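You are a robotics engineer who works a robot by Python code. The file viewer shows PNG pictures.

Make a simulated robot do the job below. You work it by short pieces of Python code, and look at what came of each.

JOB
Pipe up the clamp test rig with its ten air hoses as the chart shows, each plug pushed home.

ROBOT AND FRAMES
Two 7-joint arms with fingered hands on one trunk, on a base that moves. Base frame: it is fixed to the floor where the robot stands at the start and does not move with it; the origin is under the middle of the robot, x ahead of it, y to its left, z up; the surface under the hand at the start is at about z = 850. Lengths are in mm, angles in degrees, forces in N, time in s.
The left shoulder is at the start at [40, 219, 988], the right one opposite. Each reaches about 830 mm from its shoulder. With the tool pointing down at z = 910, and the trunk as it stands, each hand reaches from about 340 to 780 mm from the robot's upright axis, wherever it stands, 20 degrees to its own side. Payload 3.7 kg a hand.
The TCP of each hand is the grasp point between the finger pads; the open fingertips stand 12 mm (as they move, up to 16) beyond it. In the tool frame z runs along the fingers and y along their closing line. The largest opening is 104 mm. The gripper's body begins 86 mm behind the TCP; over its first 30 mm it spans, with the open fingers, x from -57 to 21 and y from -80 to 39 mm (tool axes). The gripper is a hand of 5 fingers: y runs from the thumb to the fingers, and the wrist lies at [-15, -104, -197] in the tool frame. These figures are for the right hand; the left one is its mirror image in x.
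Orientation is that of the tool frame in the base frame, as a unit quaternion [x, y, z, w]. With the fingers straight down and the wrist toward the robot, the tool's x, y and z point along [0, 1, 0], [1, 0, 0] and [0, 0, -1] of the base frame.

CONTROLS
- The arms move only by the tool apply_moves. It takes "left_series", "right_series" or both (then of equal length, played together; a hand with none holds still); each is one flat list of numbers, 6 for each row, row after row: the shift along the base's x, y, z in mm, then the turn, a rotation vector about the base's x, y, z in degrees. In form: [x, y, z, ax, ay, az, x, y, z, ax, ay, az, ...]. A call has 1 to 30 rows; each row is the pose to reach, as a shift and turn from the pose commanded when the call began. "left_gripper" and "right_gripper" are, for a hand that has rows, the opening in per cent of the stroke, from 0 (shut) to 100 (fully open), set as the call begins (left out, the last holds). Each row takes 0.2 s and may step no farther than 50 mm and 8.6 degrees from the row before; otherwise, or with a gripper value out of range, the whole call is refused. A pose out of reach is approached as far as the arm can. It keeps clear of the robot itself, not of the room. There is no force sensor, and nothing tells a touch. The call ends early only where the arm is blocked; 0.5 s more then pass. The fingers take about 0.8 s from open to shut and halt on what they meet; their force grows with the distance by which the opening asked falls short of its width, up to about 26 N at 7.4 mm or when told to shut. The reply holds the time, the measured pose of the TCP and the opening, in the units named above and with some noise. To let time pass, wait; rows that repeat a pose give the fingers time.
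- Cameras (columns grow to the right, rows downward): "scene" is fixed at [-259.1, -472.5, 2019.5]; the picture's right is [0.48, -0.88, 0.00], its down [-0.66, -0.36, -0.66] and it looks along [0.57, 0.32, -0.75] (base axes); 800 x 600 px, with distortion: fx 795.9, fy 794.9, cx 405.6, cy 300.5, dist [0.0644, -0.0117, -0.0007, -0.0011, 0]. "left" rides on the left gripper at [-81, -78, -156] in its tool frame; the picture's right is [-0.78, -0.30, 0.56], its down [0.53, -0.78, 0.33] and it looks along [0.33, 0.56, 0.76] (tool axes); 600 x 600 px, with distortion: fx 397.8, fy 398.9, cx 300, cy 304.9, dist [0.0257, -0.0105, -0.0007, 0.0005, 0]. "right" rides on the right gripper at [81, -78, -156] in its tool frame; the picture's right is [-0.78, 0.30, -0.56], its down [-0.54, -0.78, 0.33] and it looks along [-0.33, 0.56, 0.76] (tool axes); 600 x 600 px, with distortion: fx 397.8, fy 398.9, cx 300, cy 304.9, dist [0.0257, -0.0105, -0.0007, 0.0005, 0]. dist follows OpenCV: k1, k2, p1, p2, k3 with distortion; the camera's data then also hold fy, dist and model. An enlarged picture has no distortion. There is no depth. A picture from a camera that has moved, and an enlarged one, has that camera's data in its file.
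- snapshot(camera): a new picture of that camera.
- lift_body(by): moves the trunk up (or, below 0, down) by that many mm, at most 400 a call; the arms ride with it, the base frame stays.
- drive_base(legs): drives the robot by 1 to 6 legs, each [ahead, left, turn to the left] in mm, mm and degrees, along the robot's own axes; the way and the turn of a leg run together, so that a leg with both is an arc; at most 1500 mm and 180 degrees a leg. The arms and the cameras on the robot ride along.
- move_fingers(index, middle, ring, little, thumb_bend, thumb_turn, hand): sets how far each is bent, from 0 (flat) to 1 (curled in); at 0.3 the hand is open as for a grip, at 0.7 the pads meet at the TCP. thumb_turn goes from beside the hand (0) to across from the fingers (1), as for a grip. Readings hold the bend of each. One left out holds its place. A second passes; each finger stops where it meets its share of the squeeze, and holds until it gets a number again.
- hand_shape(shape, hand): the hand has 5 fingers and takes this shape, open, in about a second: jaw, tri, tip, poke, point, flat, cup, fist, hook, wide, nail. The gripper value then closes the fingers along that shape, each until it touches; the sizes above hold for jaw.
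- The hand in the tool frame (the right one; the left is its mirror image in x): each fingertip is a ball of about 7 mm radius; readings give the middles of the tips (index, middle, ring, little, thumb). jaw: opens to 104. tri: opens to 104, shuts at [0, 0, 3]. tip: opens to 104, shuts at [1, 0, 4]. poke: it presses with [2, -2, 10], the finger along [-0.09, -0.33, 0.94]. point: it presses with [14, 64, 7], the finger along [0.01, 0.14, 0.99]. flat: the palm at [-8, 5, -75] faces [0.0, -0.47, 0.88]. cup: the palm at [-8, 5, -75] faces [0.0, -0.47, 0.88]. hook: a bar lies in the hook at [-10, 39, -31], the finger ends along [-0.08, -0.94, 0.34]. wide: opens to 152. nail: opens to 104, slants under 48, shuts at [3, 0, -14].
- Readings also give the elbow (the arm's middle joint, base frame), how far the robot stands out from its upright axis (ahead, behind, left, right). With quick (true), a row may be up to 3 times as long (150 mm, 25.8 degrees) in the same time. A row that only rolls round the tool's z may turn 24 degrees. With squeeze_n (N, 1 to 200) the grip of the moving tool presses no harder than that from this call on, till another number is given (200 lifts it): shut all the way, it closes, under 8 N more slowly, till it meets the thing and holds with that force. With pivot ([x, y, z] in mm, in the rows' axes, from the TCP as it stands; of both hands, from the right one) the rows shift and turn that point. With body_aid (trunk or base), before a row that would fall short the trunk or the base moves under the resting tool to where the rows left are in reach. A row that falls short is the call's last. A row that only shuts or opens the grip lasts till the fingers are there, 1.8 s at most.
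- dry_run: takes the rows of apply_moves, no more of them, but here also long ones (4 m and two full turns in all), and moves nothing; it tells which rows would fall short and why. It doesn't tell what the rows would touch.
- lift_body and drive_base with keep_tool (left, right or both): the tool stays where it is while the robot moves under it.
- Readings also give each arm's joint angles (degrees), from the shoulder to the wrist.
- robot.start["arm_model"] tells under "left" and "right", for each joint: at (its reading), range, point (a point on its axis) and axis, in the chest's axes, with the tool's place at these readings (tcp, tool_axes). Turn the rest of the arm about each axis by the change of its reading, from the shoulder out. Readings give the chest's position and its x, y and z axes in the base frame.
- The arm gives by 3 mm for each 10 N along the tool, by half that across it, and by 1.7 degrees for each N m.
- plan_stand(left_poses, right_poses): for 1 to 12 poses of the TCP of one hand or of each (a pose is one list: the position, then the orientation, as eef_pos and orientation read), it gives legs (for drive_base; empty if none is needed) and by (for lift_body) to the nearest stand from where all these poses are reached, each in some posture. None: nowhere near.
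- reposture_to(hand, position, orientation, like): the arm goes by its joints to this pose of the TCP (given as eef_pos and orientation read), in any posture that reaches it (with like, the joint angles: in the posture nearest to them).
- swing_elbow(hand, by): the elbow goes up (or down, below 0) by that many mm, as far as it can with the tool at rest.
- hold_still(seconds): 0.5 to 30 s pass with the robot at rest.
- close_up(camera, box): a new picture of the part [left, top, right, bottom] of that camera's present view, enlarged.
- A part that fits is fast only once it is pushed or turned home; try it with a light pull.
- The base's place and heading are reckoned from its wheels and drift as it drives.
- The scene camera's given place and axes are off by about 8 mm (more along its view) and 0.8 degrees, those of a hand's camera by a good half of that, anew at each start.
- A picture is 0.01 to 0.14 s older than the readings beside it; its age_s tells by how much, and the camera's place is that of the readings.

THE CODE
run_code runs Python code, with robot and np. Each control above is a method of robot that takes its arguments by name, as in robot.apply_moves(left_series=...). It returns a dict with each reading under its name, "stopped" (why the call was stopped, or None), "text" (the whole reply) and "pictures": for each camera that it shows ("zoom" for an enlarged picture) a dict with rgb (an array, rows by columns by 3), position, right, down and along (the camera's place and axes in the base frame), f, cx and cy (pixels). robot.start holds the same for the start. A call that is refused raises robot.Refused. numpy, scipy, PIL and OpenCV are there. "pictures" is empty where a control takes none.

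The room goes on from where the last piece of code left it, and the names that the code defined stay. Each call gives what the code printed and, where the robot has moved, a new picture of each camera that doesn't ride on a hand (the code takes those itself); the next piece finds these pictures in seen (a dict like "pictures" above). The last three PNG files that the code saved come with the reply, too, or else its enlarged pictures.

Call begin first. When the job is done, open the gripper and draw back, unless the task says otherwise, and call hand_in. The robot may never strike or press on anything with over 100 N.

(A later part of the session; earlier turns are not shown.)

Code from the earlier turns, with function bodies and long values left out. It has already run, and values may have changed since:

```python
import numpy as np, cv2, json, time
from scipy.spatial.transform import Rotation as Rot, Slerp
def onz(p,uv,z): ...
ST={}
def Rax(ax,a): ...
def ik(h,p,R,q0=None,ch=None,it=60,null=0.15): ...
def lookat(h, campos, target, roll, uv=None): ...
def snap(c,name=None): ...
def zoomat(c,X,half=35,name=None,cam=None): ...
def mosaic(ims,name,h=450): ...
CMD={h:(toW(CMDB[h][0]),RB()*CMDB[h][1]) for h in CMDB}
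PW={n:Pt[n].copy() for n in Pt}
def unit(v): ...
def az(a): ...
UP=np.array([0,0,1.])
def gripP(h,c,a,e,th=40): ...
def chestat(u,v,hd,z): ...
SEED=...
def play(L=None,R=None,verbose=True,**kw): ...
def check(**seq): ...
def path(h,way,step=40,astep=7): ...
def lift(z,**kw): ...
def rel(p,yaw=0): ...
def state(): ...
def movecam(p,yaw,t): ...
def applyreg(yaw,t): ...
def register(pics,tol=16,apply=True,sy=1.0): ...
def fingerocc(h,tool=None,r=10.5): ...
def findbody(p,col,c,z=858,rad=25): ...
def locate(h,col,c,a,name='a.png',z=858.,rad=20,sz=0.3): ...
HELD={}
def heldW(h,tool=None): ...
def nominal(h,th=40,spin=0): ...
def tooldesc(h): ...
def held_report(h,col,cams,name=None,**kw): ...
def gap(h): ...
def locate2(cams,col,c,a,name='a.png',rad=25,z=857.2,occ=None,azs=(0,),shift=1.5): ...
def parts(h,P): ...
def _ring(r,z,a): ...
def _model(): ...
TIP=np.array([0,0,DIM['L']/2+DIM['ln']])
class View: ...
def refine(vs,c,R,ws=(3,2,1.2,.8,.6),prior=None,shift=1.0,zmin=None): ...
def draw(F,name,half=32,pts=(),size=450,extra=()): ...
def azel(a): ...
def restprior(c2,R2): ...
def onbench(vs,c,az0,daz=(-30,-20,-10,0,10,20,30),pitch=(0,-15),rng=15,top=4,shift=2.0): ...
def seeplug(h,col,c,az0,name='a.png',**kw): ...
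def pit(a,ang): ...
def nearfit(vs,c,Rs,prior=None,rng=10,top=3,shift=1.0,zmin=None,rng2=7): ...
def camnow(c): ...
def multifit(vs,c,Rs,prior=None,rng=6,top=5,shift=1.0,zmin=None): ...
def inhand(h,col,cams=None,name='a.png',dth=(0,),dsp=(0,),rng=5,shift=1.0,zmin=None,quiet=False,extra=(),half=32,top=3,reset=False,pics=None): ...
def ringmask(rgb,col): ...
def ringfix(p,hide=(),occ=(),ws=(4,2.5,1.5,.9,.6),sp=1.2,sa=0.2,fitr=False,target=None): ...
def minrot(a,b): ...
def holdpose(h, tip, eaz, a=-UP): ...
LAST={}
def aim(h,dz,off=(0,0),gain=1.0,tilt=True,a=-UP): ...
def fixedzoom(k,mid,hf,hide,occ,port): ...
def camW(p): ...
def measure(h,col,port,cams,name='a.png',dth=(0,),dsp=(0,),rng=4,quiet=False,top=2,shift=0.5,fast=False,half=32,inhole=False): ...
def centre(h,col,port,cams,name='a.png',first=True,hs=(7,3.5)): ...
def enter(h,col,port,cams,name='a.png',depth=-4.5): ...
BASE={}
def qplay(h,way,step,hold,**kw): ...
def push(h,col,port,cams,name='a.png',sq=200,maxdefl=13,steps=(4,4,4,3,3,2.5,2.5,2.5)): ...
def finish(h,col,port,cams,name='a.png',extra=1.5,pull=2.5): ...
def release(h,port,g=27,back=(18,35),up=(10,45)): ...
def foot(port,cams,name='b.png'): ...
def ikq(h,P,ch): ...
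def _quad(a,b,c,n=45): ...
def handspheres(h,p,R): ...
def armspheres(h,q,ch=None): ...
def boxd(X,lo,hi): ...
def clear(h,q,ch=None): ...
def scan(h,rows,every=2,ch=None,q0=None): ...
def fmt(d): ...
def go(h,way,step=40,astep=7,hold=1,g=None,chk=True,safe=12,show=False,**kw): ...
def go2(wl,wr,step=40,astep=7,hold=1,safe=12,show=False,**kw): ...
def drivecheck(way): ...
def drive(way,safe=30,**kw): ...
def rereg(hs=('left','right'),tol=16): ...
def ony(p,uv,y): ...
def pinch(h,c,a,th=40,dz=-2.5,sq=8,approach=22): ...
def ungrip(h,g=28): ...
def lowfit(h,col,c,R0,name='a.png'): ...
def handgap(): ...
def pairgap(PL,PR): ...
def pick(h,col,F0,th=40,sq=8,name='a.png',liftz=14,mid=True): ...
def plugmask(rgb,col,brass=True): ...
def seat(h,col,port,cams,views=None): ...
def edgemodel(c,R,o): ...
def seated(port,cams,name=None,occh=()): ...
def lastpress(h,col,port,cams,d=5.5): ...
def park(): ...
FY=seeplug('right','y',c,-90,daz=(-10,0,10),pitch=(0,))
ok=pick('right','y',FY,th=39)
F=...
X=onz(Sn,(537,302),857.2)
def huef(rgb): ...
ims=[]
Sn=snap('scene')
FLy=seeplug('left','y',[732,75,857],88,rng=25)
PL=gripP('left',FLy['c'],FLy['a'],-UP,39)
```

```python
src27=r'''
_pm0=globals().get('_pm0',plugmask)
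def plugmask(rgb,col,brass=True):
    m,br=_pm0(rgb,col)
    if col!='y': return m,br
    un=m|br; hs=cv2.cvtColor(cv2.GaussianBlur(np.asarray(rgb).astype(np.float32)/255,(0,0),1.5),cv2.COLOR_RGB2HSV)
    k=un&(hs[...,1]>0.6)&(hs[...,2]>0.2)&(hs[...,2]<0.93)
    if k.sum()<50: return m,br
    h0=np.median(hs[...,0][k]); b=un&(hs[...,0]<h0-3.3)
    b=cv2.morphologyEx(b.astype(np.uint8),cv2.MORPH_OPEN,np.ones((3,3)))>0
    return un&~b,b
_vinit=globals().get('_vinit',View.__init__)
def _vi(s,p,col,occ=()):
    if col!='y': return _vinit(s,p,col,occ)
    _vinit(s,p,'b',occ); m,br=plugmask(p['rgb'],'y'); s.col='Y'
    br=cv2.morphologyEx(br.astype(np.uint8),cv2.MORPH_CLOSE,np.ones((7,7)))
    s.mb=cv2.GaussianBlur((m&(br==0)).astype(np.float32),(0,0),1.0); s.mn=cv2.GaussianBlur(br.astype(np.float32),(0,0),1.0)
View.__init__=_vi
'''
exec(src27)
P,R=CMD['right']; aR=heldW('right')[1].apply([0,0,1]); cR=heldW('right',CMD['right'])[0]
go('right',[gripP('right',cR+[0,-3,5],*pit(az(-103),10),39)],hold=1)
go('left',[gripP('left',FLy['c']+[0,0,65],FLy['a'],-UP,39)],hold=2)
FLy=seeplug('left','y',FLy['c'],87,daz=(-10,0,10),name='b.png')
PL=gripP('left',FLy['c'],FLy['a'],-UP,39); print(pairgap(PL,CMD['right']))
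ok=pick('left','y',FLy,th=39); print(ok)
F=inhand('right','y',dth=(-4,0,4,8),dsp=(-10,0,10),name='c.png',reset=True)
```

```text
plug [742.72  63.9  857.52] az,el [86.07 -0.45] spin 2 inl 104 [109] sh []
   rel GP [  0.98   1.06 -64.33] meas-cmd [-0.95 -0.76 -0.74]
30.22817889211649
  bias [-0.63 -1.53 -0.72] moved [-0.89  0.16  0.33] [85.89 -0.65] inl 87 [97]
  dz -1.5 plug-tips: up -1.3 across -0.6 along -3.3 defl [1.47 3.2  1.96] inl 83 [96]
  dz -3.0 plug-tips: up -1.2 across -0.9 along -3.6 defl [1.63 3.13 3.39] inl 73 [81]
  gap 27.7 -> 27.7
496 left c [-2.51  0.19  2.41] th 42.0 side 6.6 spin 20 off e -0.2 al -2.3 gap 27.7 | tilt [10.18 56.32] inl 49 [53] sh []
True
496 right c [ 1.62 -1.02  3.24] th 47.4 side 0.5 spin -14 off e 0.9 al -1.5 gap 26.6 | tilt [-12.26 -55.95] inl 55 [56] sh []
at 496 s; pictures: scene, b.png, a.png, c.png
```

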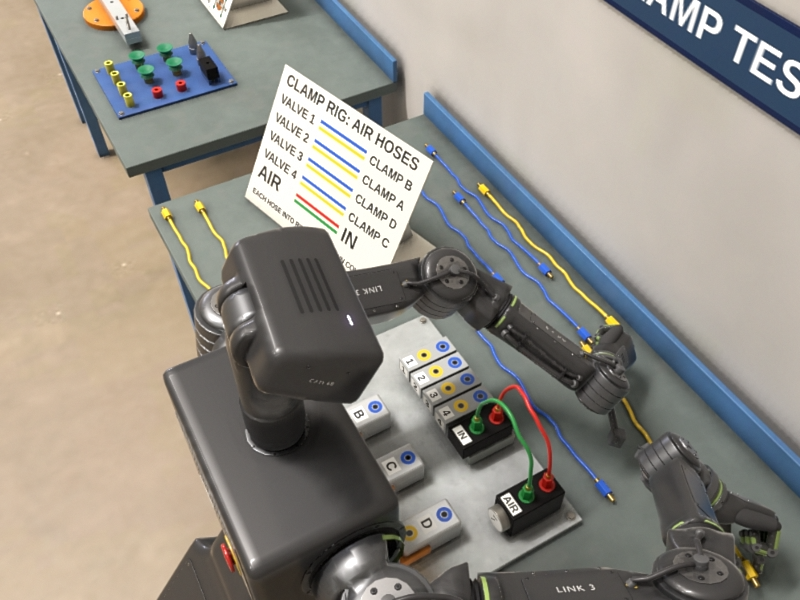

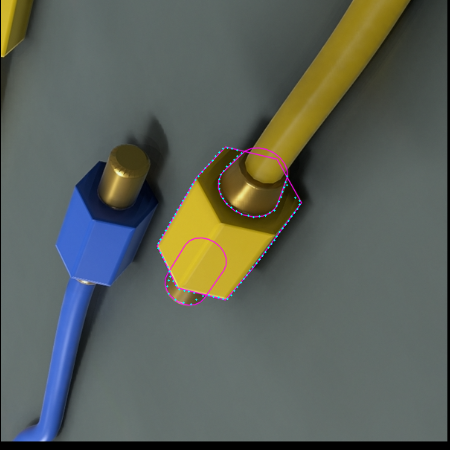

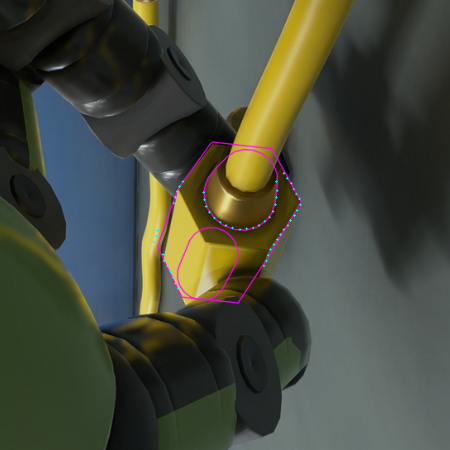

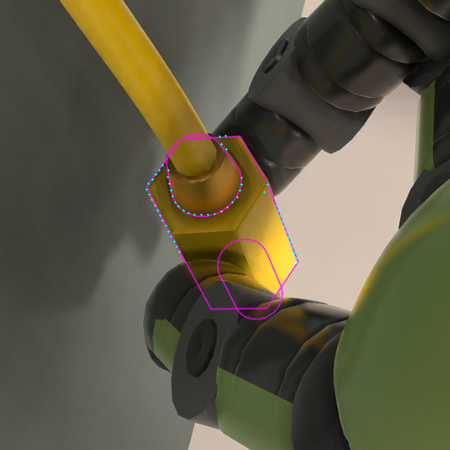

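```python
qplay('left',[(None,None)],3,1,left_gripper=0,squeeze_n=13)
def makearch(span=190,z=1110,u=None):
    cl,Ql=heldW('left',CMD['left']); cr,Qr=heldW('right',CMD['right']); m=(cl+cr)/2; d=unit((cl-cr)*[1,1,0]); L=np.linalg.norm((cl-cr)[:2])
    if u is None: u=m[0]-50
    wl=[];wr=[]
    for f,ang,zz,k in ((0.06,22,905,0.1),(0.35,55,985,0.5),(1,90,z,1)):
        s=L+(span-L)*f; dd=unit(d*(1-k)+np.array([0,1,0])*k); mm=np.array([m[0]+(u-m[0])*k,m[1],zz])
        for h,sg,w,Q in (('left',1,wl,Ql),('right',-1,wr,Qr)):
            a,e=pit(sg*dd,ang); w.append(gripP(h,mm+sg*dd*s/2,a,e,39))
    print([round(pairgap(a,b)) for a,b in zip(wl,wr)])
    return go2(wl,wr,step=18,astep=6,hold=2,show=True)
print(makearch()); print(gap('left'),gap('right'))
F1=inhand('right','y',['right'],dth=(-8,-4,0,4,8),dsp=(-10,0,10),name='a.png',reset=True)
F2=inhand('left','y',['left'],dth=(-8,-4,0,4,8),dsp=(-15,0,15),name='b.png',reset=True)
mosaic([snap('left'),snap('right')],'c.png',600)
for st in [(-170,30,0,1190),(-170,30,-15,1190),(-170,80,-25,1190),(-170,80,-25,1120)]:
    ch=chestat(*st); print(st)
    for nm,h,P in [('4y','left',gripP('left',PW['4y']+[0,0,12],-UP,az(-95),40)),('4b','left',gripP('left',PW['4b']+[0,0,12],-UP,az(-120),40)),('Cy','right',gripP('right',PW['Cy']+[0,0,12],-UP,az(70),40)),('Cb','right',gripP('right',PW['Cb']+[0,0,12],-UP,az(100),40))]:
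        q,e,m=ik(h,*P,q0=SEED[h][0],ch=ch); print('  ',nm,ikq(h,P,ch),fmt(clear(h,q,ch)))
```

```text
[64, 160, 179]
left chart 150 rig 85 top 56 wall 112 plugs 92
right chart 559 rig 103 top 65 wall 155 plugs 112
True
25.513525824550396 25.73868683519033
504 right c [1.9  0.12 3.11] th 46.7 side -2.3 spin -14 off e 1.2 al -1.7 gap 25.7 | tilt [-2.3  -7.61] inl 58 [58] sh []
504 left c [-1.74 -0.68  2.62] th 50.2 side -4.8 spin 18 off e 0.6 al -1.4 gap 25.5 | tilt [-4.78 11.24] inl 50 [59] sh []
(-170, 30, 0, 1190)
   4y [ 64  28 -68  72  73 -39  45] e0 m51 el[ 139  380 1073] chart 215 rig 7 top 91 wall 378 plugs 36
   4b [ 78  -1 -46   2  99 -66 -31] e16 m0 el[ 187  228 1138] chart 148 rig 6 top 89 wall 331 plugs 23
   Cy [  91   31 -119  125 -164   65  -24] e2 m0 el[ 155 -338 1186] chart 400 rig 8 top 80 wall 434 plugs 140
   Cb [  65   40  -81  101 -124   35 -109] e0 m40 el[ 108 -377 1085] chart 368 rig 7 top 79 wall 395 plugs 59
(-170, 30, -15, 1190)
   4y [ 60  52 -68  89  68 -35  60] e0 m55 el[ 169  415 1093] chart 215 rig 7 top 91 wall 378 plugs 36
   4b [ 60  34 -46  51  98 -61  -5] e0 m49 el[ 207  325 1068] chart 140 rig 7 top 91 wall 317 plugs 28
   Cy [  69   21  -94  113 -161   64  -54] e0 m3 el[  66 -356 1081] chart 400 rig 7 top 79 wall 416 plugs 141
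   Cb [  74   19  -92   85 -108   30 -121] e0 m42 el[  78 -351 1105] chart 368 rig 7 top 79 wall 421 plugs 59
(-170, 80, -25, 1190)
   4y [ 57  62 -68  97  56 -34  78] e0 m47 el[ 207  445 1106] chart 215 rig 7 top 91 wall 378 plugs 36
   4b [ 54  47 -48  65  99 -53   5] e0 m62 el[ 231  379 1069] chart 140 rig 7 top 91 wall 317 plugs 28
   Cy [  63   18  -87  108 -156   57  -71] e0 m8 el[  -6 -327 1055] chart 400 rig 7 top 79 wall 445 plugs 141
   Cb [  70   11  -85   75  -93   35 -146] e0 m26 el[  30 -301 1087] chart 368 rig 7 top 79 wall 471 plugs 59
(-170, 80, -25, 1120)
   4y [ 66  64 -68 101  63 -42  76] e0 m43 el[ 211  450 1064] chart 215 rig 7 top 91 wall 378 plugs 36
   4b [ 62  50 -50  69  99 -57  13] e0 m58 el[ 240  387 1031] chart 140 rig 7 top 91 wall 317 plugs 28
   Cy [  78   18  -89  112 -145   59  -66] e0 m19 el[  15 -338 1055] chart 400 rig 7 top 79 wall 434 plugs 141
   Cb [  77   12  -82   79  -92   41 -140] e0 m32 el[  35 -310 1052] chart 368 rig 7 top 79 wall 462 plugs 59
at 505 s; pictures: scene, a.png, b.png, c.png
```

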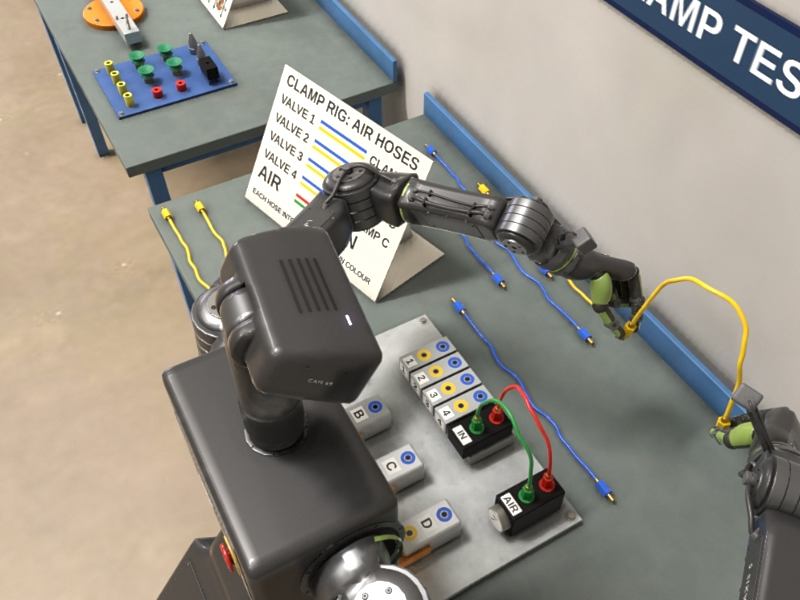

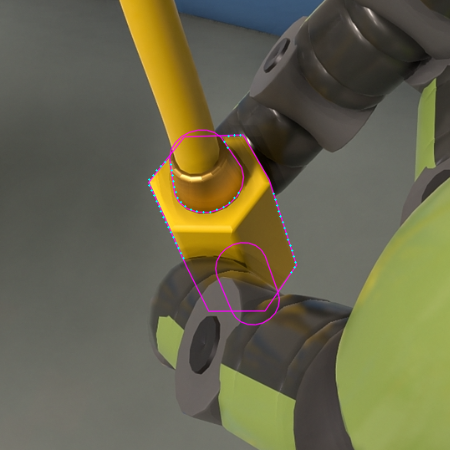

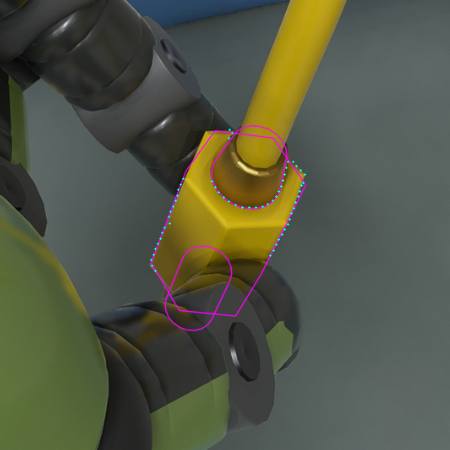

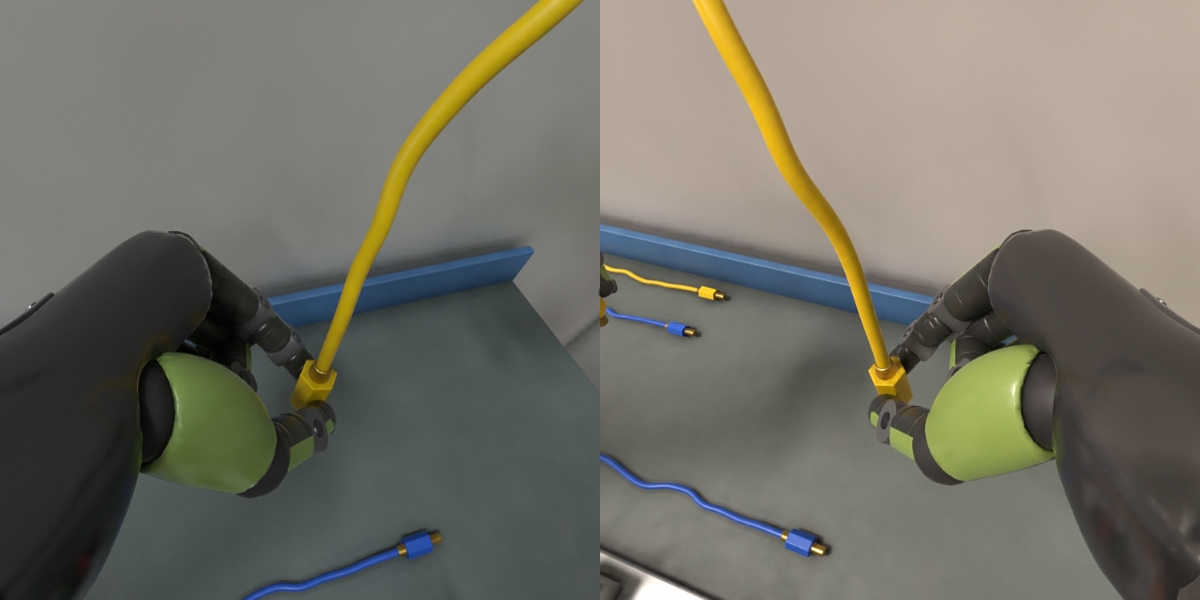

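```python
print(go2([gripP('left',[620,-20,1170],-UP,az(-90),36)],[gripP('right',[620,-150,1160],-UP,az(90),39)],step=20))
r=drive([(-170,-55,0),(-170,60,-20)])
lift(1130)
rereg(tol=22)
F1=inhand('right','y',['right','left'],dth=(-12,-8,-4,0,4),dsp=(-10,0,10),name='a.png',shift=2)
F2=inhand('left','y',['left','right'],dth=(-12,-8,-4,0,4),dsp=(-15,0,15),name='b.png',shift=2)
mosaic([snap('left'),snap('right')],'c.png',600); state()
```

```text
True
drive chart 182 rig 242 top 293 wall 228 plugs 212
stand [-164.75   60.63  -20.49]
reg [['Cb', 'Dy', 'Db'], ['Cy', 'Cb', 'Dy', 'Db']] [0.9  4.22 6.74] res 0.59
513 right c [0.24 0.24 3.27] th 41.5 side -1.5 spin -10 off e 0.5 al 0.1 gap 25.2 | tilt [-2.32 -1.91] inl 132 [46, 88] sh [ 1.65 -0.51]
513 left c [-2.08 -0.09  3.7 ] th 45.4 side -0.5 spin 4 off e 0.9 al -0.6 gap 25.0 | tilt [2.44 8.99] inl 114 [42, 82] sh [-0.79  0.07]
stand [-162.07   59.55  -19.59] chest z 1126.7000000000005
left [ 338.48  -69.43 1111.2 ] cmd [ 338.49  -70.28 1109.8 ] q [ 95.1  42.6 -70.5 108.   75.9 -67.3  82.2] open 9.8 elbow [ 251.41  358.34 1156.8 ]
right [ 294.12 -196.34 1099.9 ] cmd [ 293.67 -196.11 1098.51] q [ 109.4   52.3  -92.3  109.1  -92.    49.3 -104.4] open 9.7 elbow [ -93.9  -456.75 1196.2 ]
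at 515 s; pictures: scene, a.png, b.png, c.png
```

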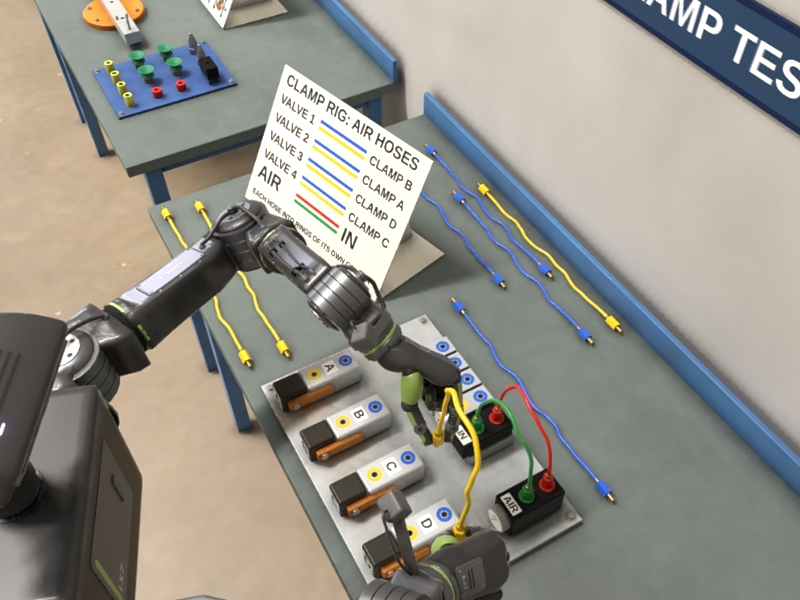

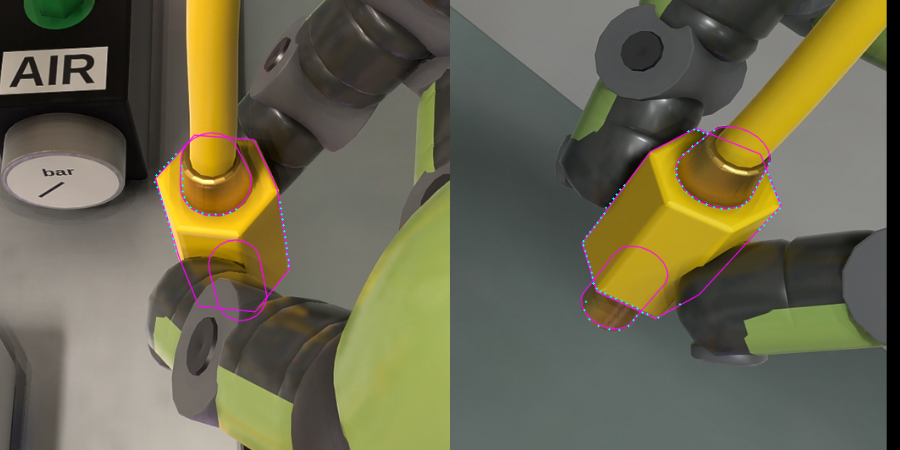

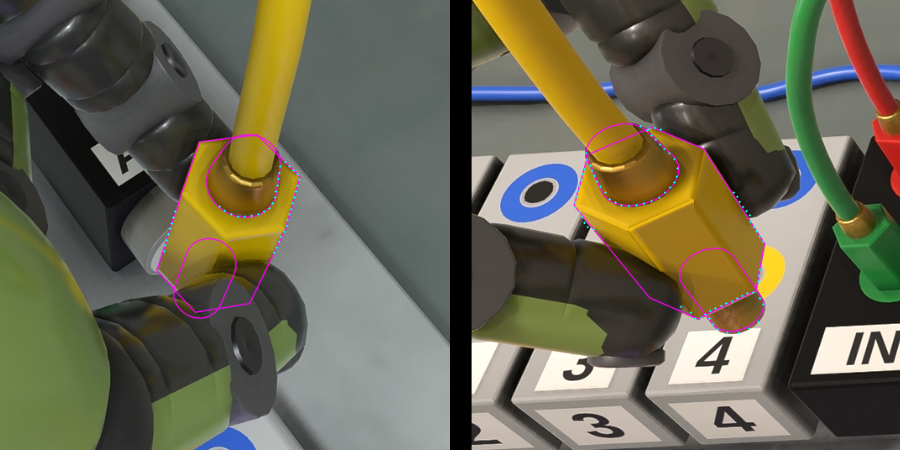

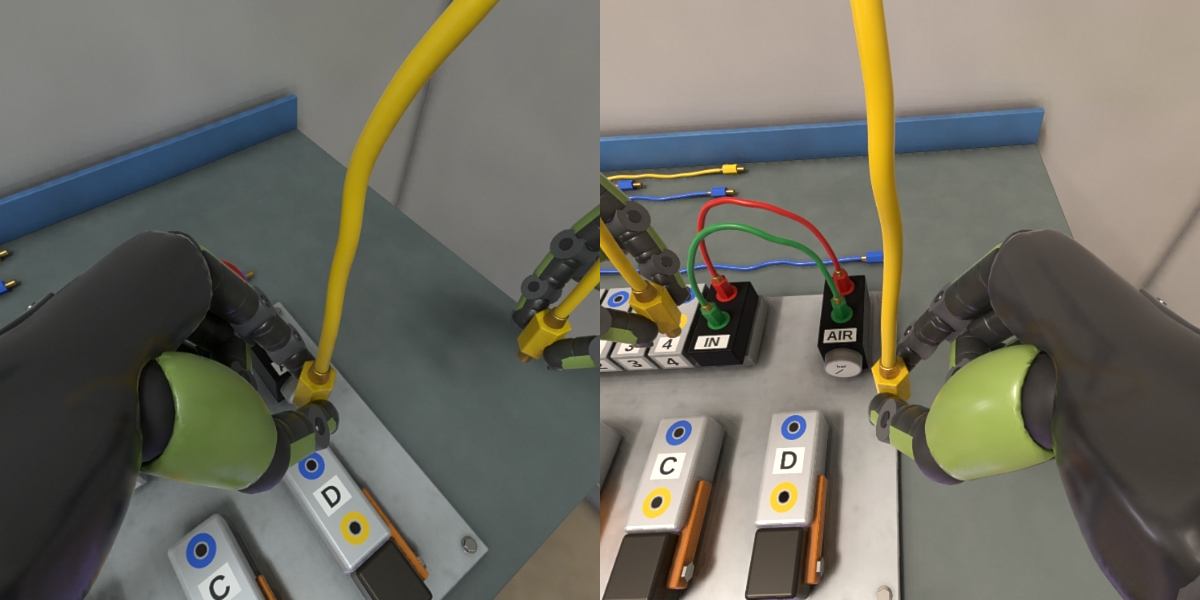

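```python
PL=holdpose('left',PW['4y']+[0,8,130],-103); PR=holdpose('right',[345,-60,1050],72)
PL2=holdpose('left',PW['4y']+[0,3,35],-103); PR2=holdpose('right',[345,-50,1010],72)
print(pairgap(PL,PR),pairgap(PL2,PR2))
print(go2([PL,PL2],[PR,PR2],step=20,hold=2,show=True))
cams=['left','right']
F2=measure('left','y','4y',cams,dth=(-8,-4,0,4),dsp=(-10,0,10),name='a.png',top=3,rng=6)
mosaic([snap('left'),snap('right')],'c.png',600)
```

```text
152.91947593839438 151.87075976802456
left chart 195 rig 51 top 130 wall 371 plugs 47
right chart 477 rig 127 top 197 wall 325 plugs 138
True
520 l 4y tip [-0.33  5.39 36.45] tilt [-2.5 -1.1] | c [-2.6   0.76  3.06] th 43.9 side -2.7 spin 12 gap 26.0 inl 99 [57, 56] sh [-0.2  0.1] rg [(379, 0), (780, 90)] defl [-0.1  2.9  0.6]
at 520 s; pictures: scene, a.png, c.png
```

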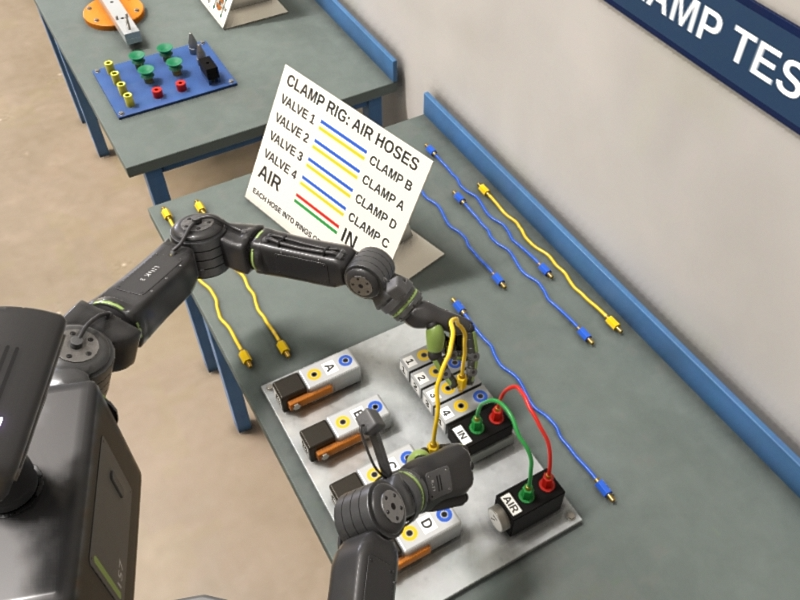

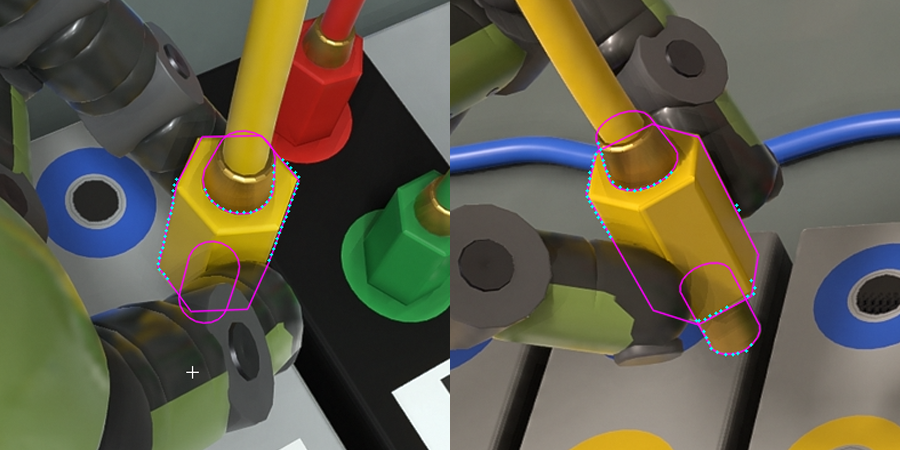

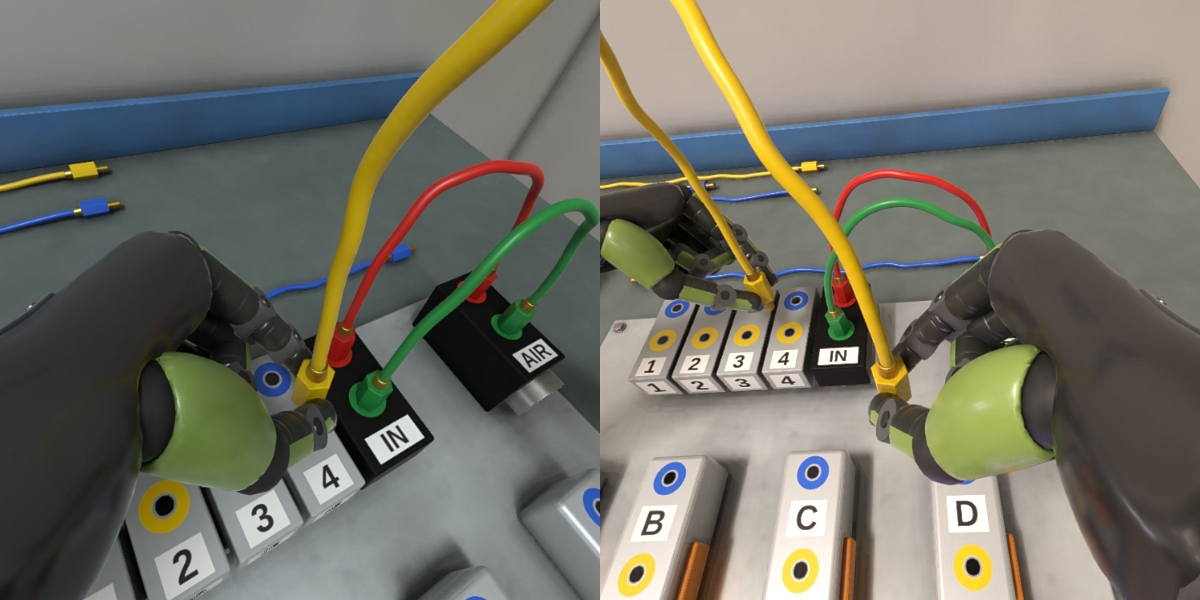

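```python
src28=r'''
def push(h,col,port,cams,name='a.png',sq=200,maxdefl=12.5,steps=(4,4,4,3,3,2.5,2.5,2.5,2.5)):
    qplay(h,[(None,None)],3,1,**{h+'_gripper':0},squeeze_n=sq)
    F=LAST[h]; R=CMD[h][1]; y=unit(R.apply([0,1,0])*[1,1,0]); e=unit(R.apply([0,0,1])*[1,1,0]); e=unit(e-y*(e@y))
    for k,st in enumerate(steps):
        lat=np.r_[(PW[port]-F['c'])[:2],0]*0.8 if k else np.zeros(3)
        if np.linalg.norm(lat)>1.5: lat*=1.5/np.linalg.norm(lat)
        ff=(0.15*e-0.18*y)*st*(0.3 if k==0 else 0.8); z0=F['err'][2]; d0=F['defl'][2]
        if not qplay(h,[(CMD[h][0]+lat+ff-UP*st,None)],3,2): return False
        F=measure(h,col,port,cams,name=name,inhole=True)
        if F['err'][2]<-11.0 or (z0<-6.5 and F['err'][2]<z0-3.0): return True
        if (F['defl']-BASE[h])[2]>maxdefl: print('too stiff'); return False
    return False
def seat(h,col,port,cams,views=None):
    ok=enter(h,col,port,cams); print('entered',ok)
    if ok: ok=push(h,col,port,cams); print('pushed',ok)
    if ok:
        finish(h,col,port,cams,extra=1.0,pull=2.0); ok=LAST[h]['err'][2]<-10.2; print('holds',ok)
        if ok: lastpress(h,col,port,cams,d=4.5)
    foot(port,views or [k for k in cams if k!=h]+['scene']); return ok
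'''
exec(src28)
ok=centre('left','y','4y',cams,first=False,hs=(14,6,3.2)); print(ok)
if ok: ok=seat('left','y','4y',cams)
```

```text
521 l 4y tip [ 0.31 -2.14 14.45] tilt [-1.5 -1.4] | c [-2.76  0.35  3.04] th 42.4 side -3.6 spin 10 gap 24.7 inl 112 [58, 63] sh [-0.1  0. ] rg [(331, 0), (647, 69)] defl [1.3 1.4 1. ]
524 l 4y tip [0.64 1.1  6.04] tilt [ 1.1 -0.7] | c [-2.29  0.48  2.76] th 41.7 side -2.5 spin 9 gap 26.0 inl 123 [57, 80] sh [-0.3 -0.1] rg [(311, 0), (624, 49)] defl [1.2 2.3 1.2]
526 l 4y tip [-0.22 -1.12  2.71] tilt [ 0.2 -1.2] | c [-2.25  0.56  2.84] th 40.8 side -2.2 spin 10 gap 26.0 inl 109 [55, 74] sh [-0.3 -0.2] rg [(293, 3), (617, 37)] defl [0.8 1.7 0.8]
527 l 4y tip [ 0.3  -1.33  2.09] tilt [ 2.5 -2.8] | c [-1.95  0.19  2.81] th 39.8 side 0.3 spin 11 gap 25.1 inl 113 [54, 76] sh [-0.3 -0.1] rg [(265, 4), (618, 36)] defl [0.4 0.7 0.8]
529 l 4y tip [-0.68 -0.26  2.25] tilt [-0.5 -1.3] | c [-2.1   0.24  3.01] th 38.3 side 0.4 spin 9 gap 25.3 inl 108 [56, 69] sh [-0.3 -0.2] rg [(290, 3), (621, 39)] defl [0.  1.2 0.9]
531 l 4y tip [-0.98 -0.77  2.3 ] tilt [-1.1 -2.6] | c [-2.08  0.18  2.96] th 36.9 side 0.1 spin 8 gap 25.3 inl 110 [56, 75] sh [-0.3 -0.2] rg [(300, 4), (627, 38)] defl [-0.7  1.   1. ]
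False
at 532 s; pictures: scene, a.png
```

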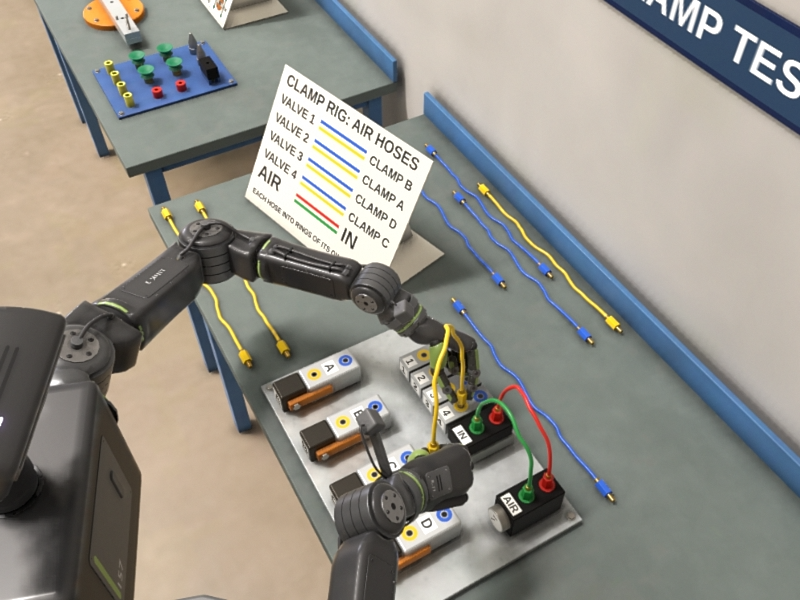

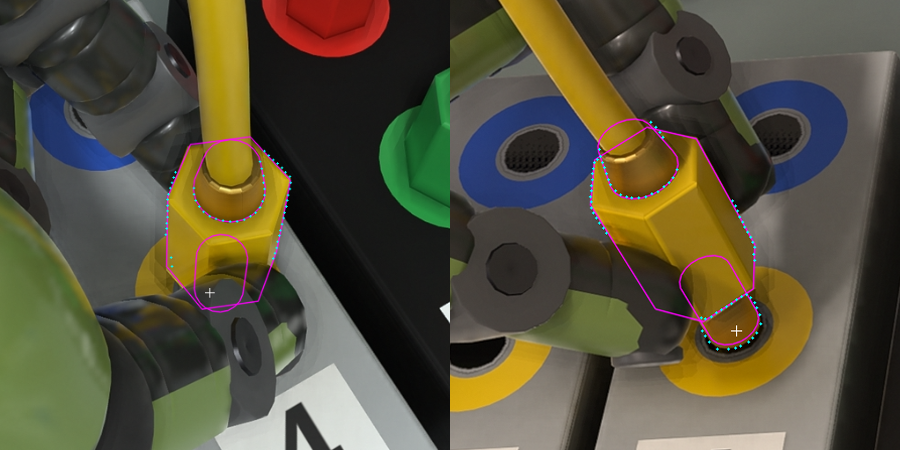

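```python
src29=r'''
HIST={'left':[],'right':[]}
def theta(h):
    a=HELD[h][1].apply([0,0,1]); return np.degrees(np.arctan2(-(1 if h=='right' else -1)*a[0],a[2]))
_meas=globals().get('_meas',measure)
def measure(h,*a,**k):
    F=_meas(h,*a,**k); HIST[h].append((ST['clock'],theta(h))); return F
def drift(h):
    H=np.array([x for x in HIST[h] if x[0]>HIST[h][-1][0]-7][-4:])
    if len(H)<3 or np.ptp(H[:,0])<2: return 0.
    return float(np.clip(np.polyfit(H[:,0],H[:,1],1)[0],-1.5,1.5))
def aim(h,dz,off=(0,0),gain=1.0,tilt=True,a=-UP,lead=1.6):
    F=LAST[h]; X=PW[F['port']]+[off[0],off[1],dz]; pc,Rc=F['cmd']
    D=Rax(Rc.apply([0,1,0]),(-1 if h=='right' else 1)*drift(h)*lead); a1=D.apply(F['a']); tip=F['c']+a1*TIP[2]
    Q=minrot(a1,a) if tilt else Rot.identity(); Q=Rot.from_rotvec(Q.as_rotvec()*gain)
    return X+Q.apply(pc-tip),Q*Rc
def centre(h,col,port,cams,name='a.png',first=True,hs=(7,3.5)):
    if first: measure(h,col,port,cams,dth=(-5,0,5),name=None)
    for dz in hs:
        if not go(h,[aim(h,dz)],step=8,hold=3): return False
        F=measure(h,col,port,cams,name=name,dth=(-3,0,3))
    for k in range(3):
        if np.linalg.norm(F['err'][:2])<0.9: return True
        if not go(h,[aim(h,max(2.2,F['err'][2]-0.7),tilt=np.linalg.norm(F['a'][:2])>0.06)],step=8,hold=3): return False
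        F=measure(h,col,port,cams,name=name,fast=True)
    return np.linalg.norm(F['err'][:2])<1.3
'''
exec(src29)
HIST['left']=[(527,39.8),(529,38.3),(531,36.9)]
measure('left','y','4y',cams,name=None)
ok=centre('left','y','4y',cams,first=False,hs=(2.5,)); print(ok,drift('left'))
if ok: ok=seat('left','y','4y',cams)
```

```text
531 l 4y tip [-1.1  -0.84  2.3 ] tilt [-1.3 -2.8] | c [-2.04  0.17  2.97] th 36.6 side -0.1 spin 8 gap 25.3 inl 109 [56, 74] sh [-0.3 -0.2] rg [(287, 4), (626, 37)] defl [-0.7  1.   1. ]
533 l 4y tip [ 0.63 -0.17  2.39] tilt [0.1 0.1] | c [-2.07  0.22  3.  ] th 35.7 side -0.1 spin 8 gap 25.3 inl 102 [54, 66] sh [-0.2 -0.1] rg [(331, 2), (640, 38)] defl [-0.1  0.7  0.9]
True -0.671250377525901
535 l 4y tip [ 0.2   0.21 -2.72] tilt [-1.6  1.9] | c [-2.61  0.74  2.26] th 37.1 side -2.2 spin 8 gap 24.0 inl 88 [53, 48] sh [-0.2 -0.2] rg [(284, 0), (651, 33)] defl [ 0.2 -0.1  1.8]
entered True
536 l 4y tip [-0.23  0.   -5.19] tilt [-4.2 -0.1] | c [-2.65  1.24  1.77] th 34.6 side -4.3 spin 7 gap 23.7 inl 69 [30, 50] sh [-0.1 -0.2] rg [(263, 4), (626, 27)] defl [0.6 0.5 2.9]
538 l 4y tip [-0.24  0.08 -6.17] tilt [-3.2  1. ] | c [-2.73  1.47  1.65] th 35.9 side -3.9 spin 7 gap 23.1 inl 73 [31, 52] sh [ 0.1 -0.3] rg [(261, 3), (585, 21)] defl [1.8 0.5 5.7]
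538 l 4y tip [-0.21  0.09 -7.5 ] tilt [-2.1  1. ] | c [-2.94  1.51  1.25] th 36.4 side -3.1 spin 9 gap 23.1 inl 72 [46, 50] sh [-0.2 -0.2] rg [(248, 5), (561, 18)] defl [2.9 0.5 8. ]
539 l 4y tip [  0.17   0.27 -11.07] tilt [1.1 1.6] | c [-3.    1.46  1.12] th 37.7 side -0.1 spin 12 gap 22.2 inl 69 [39, 33] sh [-0.1 -0. ] rg [(261, 6), (541, 11)] defl [3.  0.4 7.3]
pushed True
540 l 4y tip [  0.25   0.21 -11.  ] tilt [1.6 1.2] | c [-3.12  1.44  1.23] th 37.4 side 0.4 spin 11 gap 22.2 inl 67 [40, 33] sh [-0.1 -0.1] rg [(257, 6), (538, 15)] defl [2.9 0.6 8.3]
542 l 4y tip [  0.24   0.06 -10.79] tilt [1.5 0.4] | c [-2.3   0.86  1.86] th 36.2 side 1.2 spin 10 gap 22.4 inl 52 [26, 33] sh [-0.2 -0.1] rg [(269, 9), (583, 15)] defl [ 0.4  0.5 -0.5]
   depth pressed -11.00 pulled -10.79
holds True
544 l 4y tip [  0.22   0.42 -11.27] tilt [1.4 2.5] | c [-2.59  0.92  1.55] th 38.5 side 0.1 spin 9 gap 23.0 inl 52 [22, 33] sh [0.1 0. ] rg [(259, 6), (543, 6)] defl [1.  0.4 5.1]
at 545 s; pictures: scene, a.png, b.png
```

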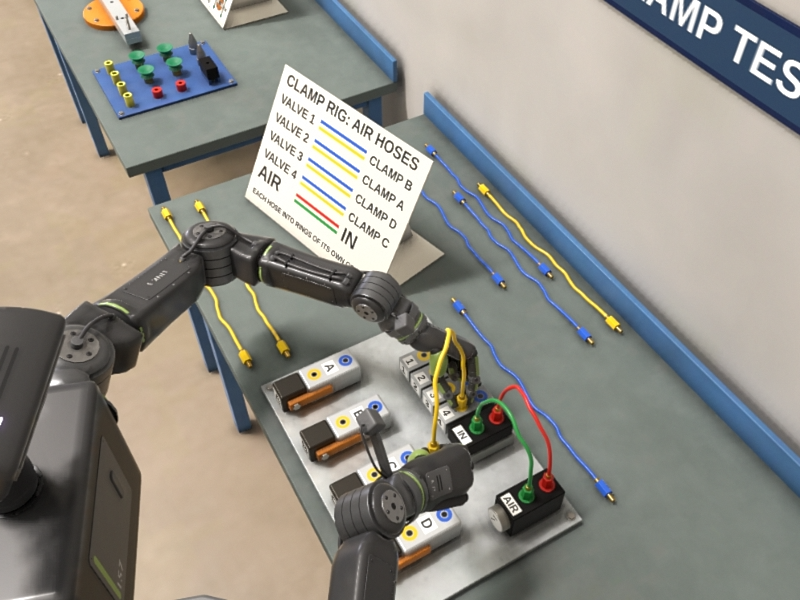

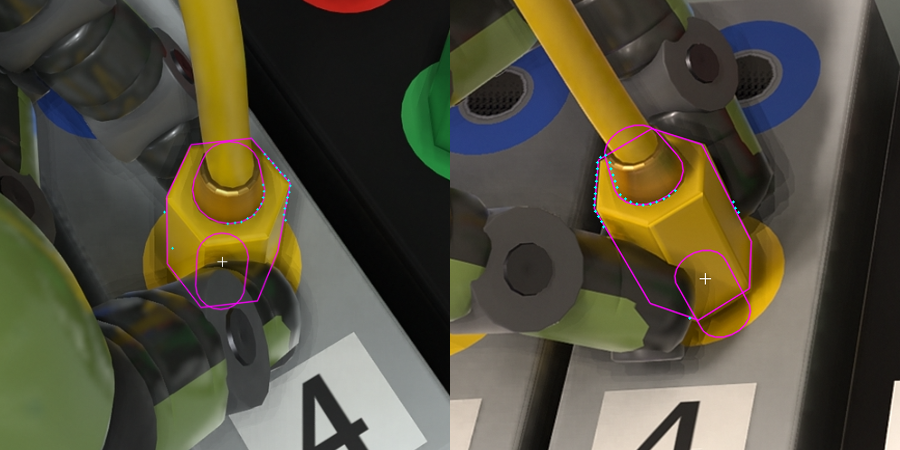

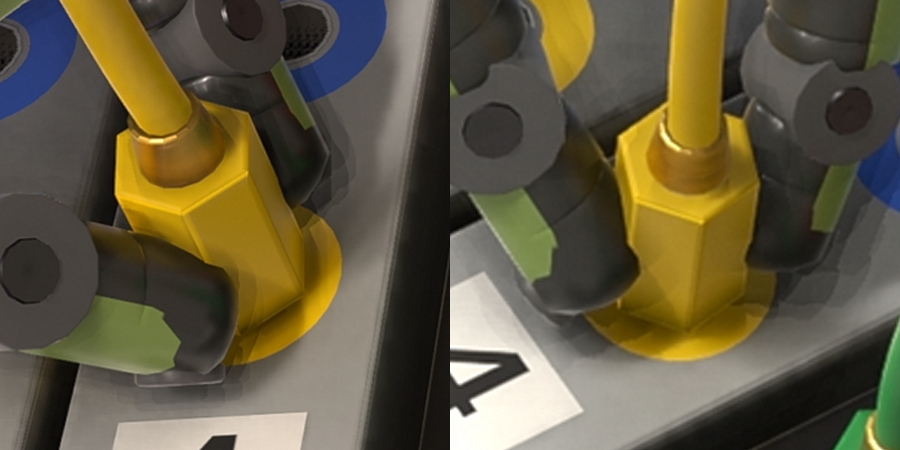

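```python
release('left','4y',g=24,back=(18,40),up=(10,50))
seated('4y',['left','right','scene'],'b.png',occh=['left','right'])
def observe(h,cp,tg,uv=None,rolls=range(-60,61,15),zmin=990,via=None):
    best=None
    if uv is None: uv=(400,230) if h=='left' else (200,230)
    for ro in rolls:
        p,R=lookat(h,np.array(cp,float),tg,ro,uv); q,e,m=ik(h,p,R,it=30,null=0.05)
        if e>1: continue
        X,r=handspheres(h,p,R); cl=clear(h,q)
        sc=min(m,25)-0.08*np.degrees((R*CMD[h][1].inv()).magnitude())-0.5*max(0,zmin-(X[:,2]-r).min())-max(0,50-cl['chart'])
        if best is None or sc>best[0]: best=(sc,ro,p,R,m,cl)
    return best
for cp in [(300,230,1120),(360,220,1120),(250,230,1120)]:
    o=observe('left',cp,PW['Cy']+[0,0,10],rolls=range(-120,121,15)); print(cp,None if o is None else (o[1],o[2],o[4],fmt(o[5]),np.degrees((o[3]*CMD['left'][1].inv()).magnitude())))
F1=inhand('right','y',['right'],dth=(-8,-4,0,4,8,12),dsp=(-10,0,10),name='a.png')
```

```text
4y gap under body 0.31 mm tilt [0.1 0.2] score 0.75 ['left', 'right', 'scene']
(300, 230, 1120) (105, array([ 373.21,   98.08, 1000.81]), np.float64(39.93991531092338), 'chart 248 rig 90 top 174 wall 460 plugs 100', np.float64(109.9221078497125))
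(360, 220, 1120) (120, array([392.67,  73.93, 999.31]), np.float64(26.45042276621126), 'chart 233 rig 83 top 169 wall 402 plugs 72', np.float64(122.11037350685486))
(250, 230, 1120) (90, array([ 352.47,  120.01, 1000.11]), np.float64(34.989630002616536), 'chart 270 rig 88 top 185 wall 510 plugs 122', np.float64(96.92077355497361))
550 right c [2.46 1.12 4.58] th 43.3 side -2.0 spin -9 off e 2.6 al -0.8 gap 26.0 | tilt [-0.52 -1.61] inl 42 [45] sh []
at 550 s; pictures: scene, b.png, a.png
```

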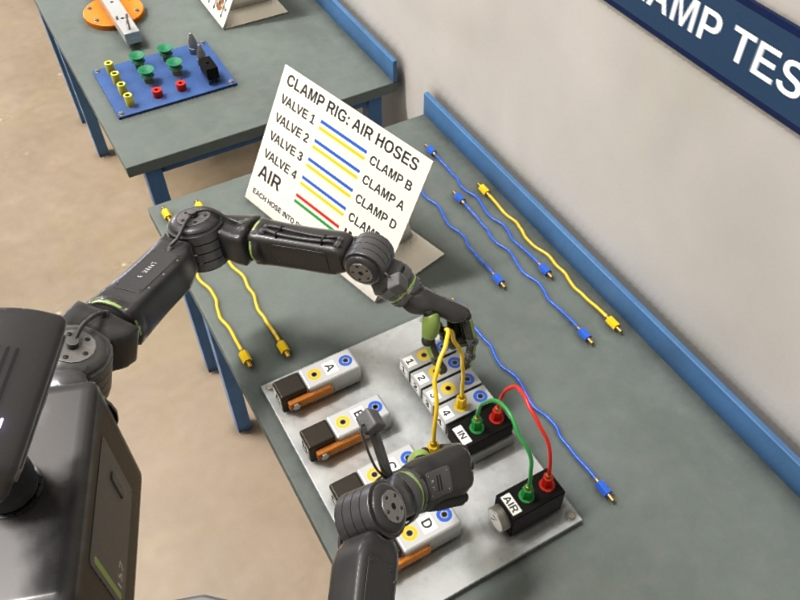

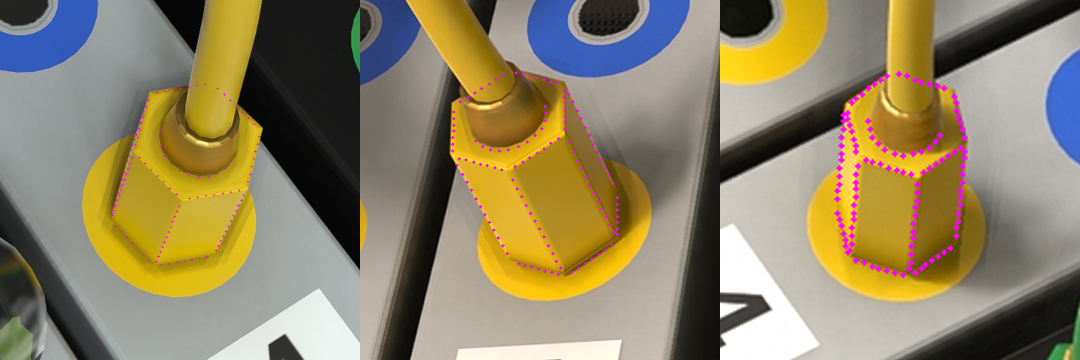

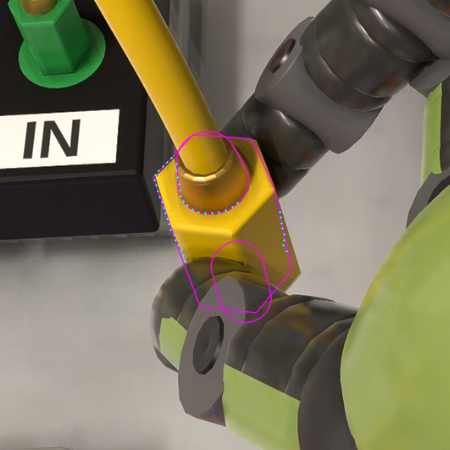

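```python
def obsL(port,d=175,z=1030,du=0,e=-135): return gripP('left',[PW[port][0]+du,PW[port][1]+d,z],-UP,az(e),40)
print(go('left',[(CMD['left'][0]+[-10,70,50],None),obsL('Cy')],show=True))
print(go('right',[holdpose('right',PW['Cy']+[5,-15,80],75),holdpose('right',PW['Cy']+[0,0,32],75)],step=20,hold=3,show=True))
cams=['right','left']
F1=measure('right','y','Cy',cams,dth=(-8,-4,0,4,8),dsp=(-10,0,10),name='a.png',top=3,rng=6)
mosaic([snap('left'),snap('right')],'c.png',600); print(handgap())
```

```text
left chart 162 rig 70 top 160 wall 368 plugs 66
True
right chart 411 rig 50 top 119 wall 385 plugs 141
True
554 r Cy tip [-0.5  -1.7  30.55] tilt [-1.3 -1.3] | c [0.73 0.75 4.21] th 44.8 side -2.8 spin -2 gap 26.0 inl 124 [44, 94] sh [-0.2 -0.2] rg [(473, 5), (627, 90)] defl [ 0.8  0.3 -0.5]
168.40655699782886
at 554 s; pictures: scene, a.png, c.png
```

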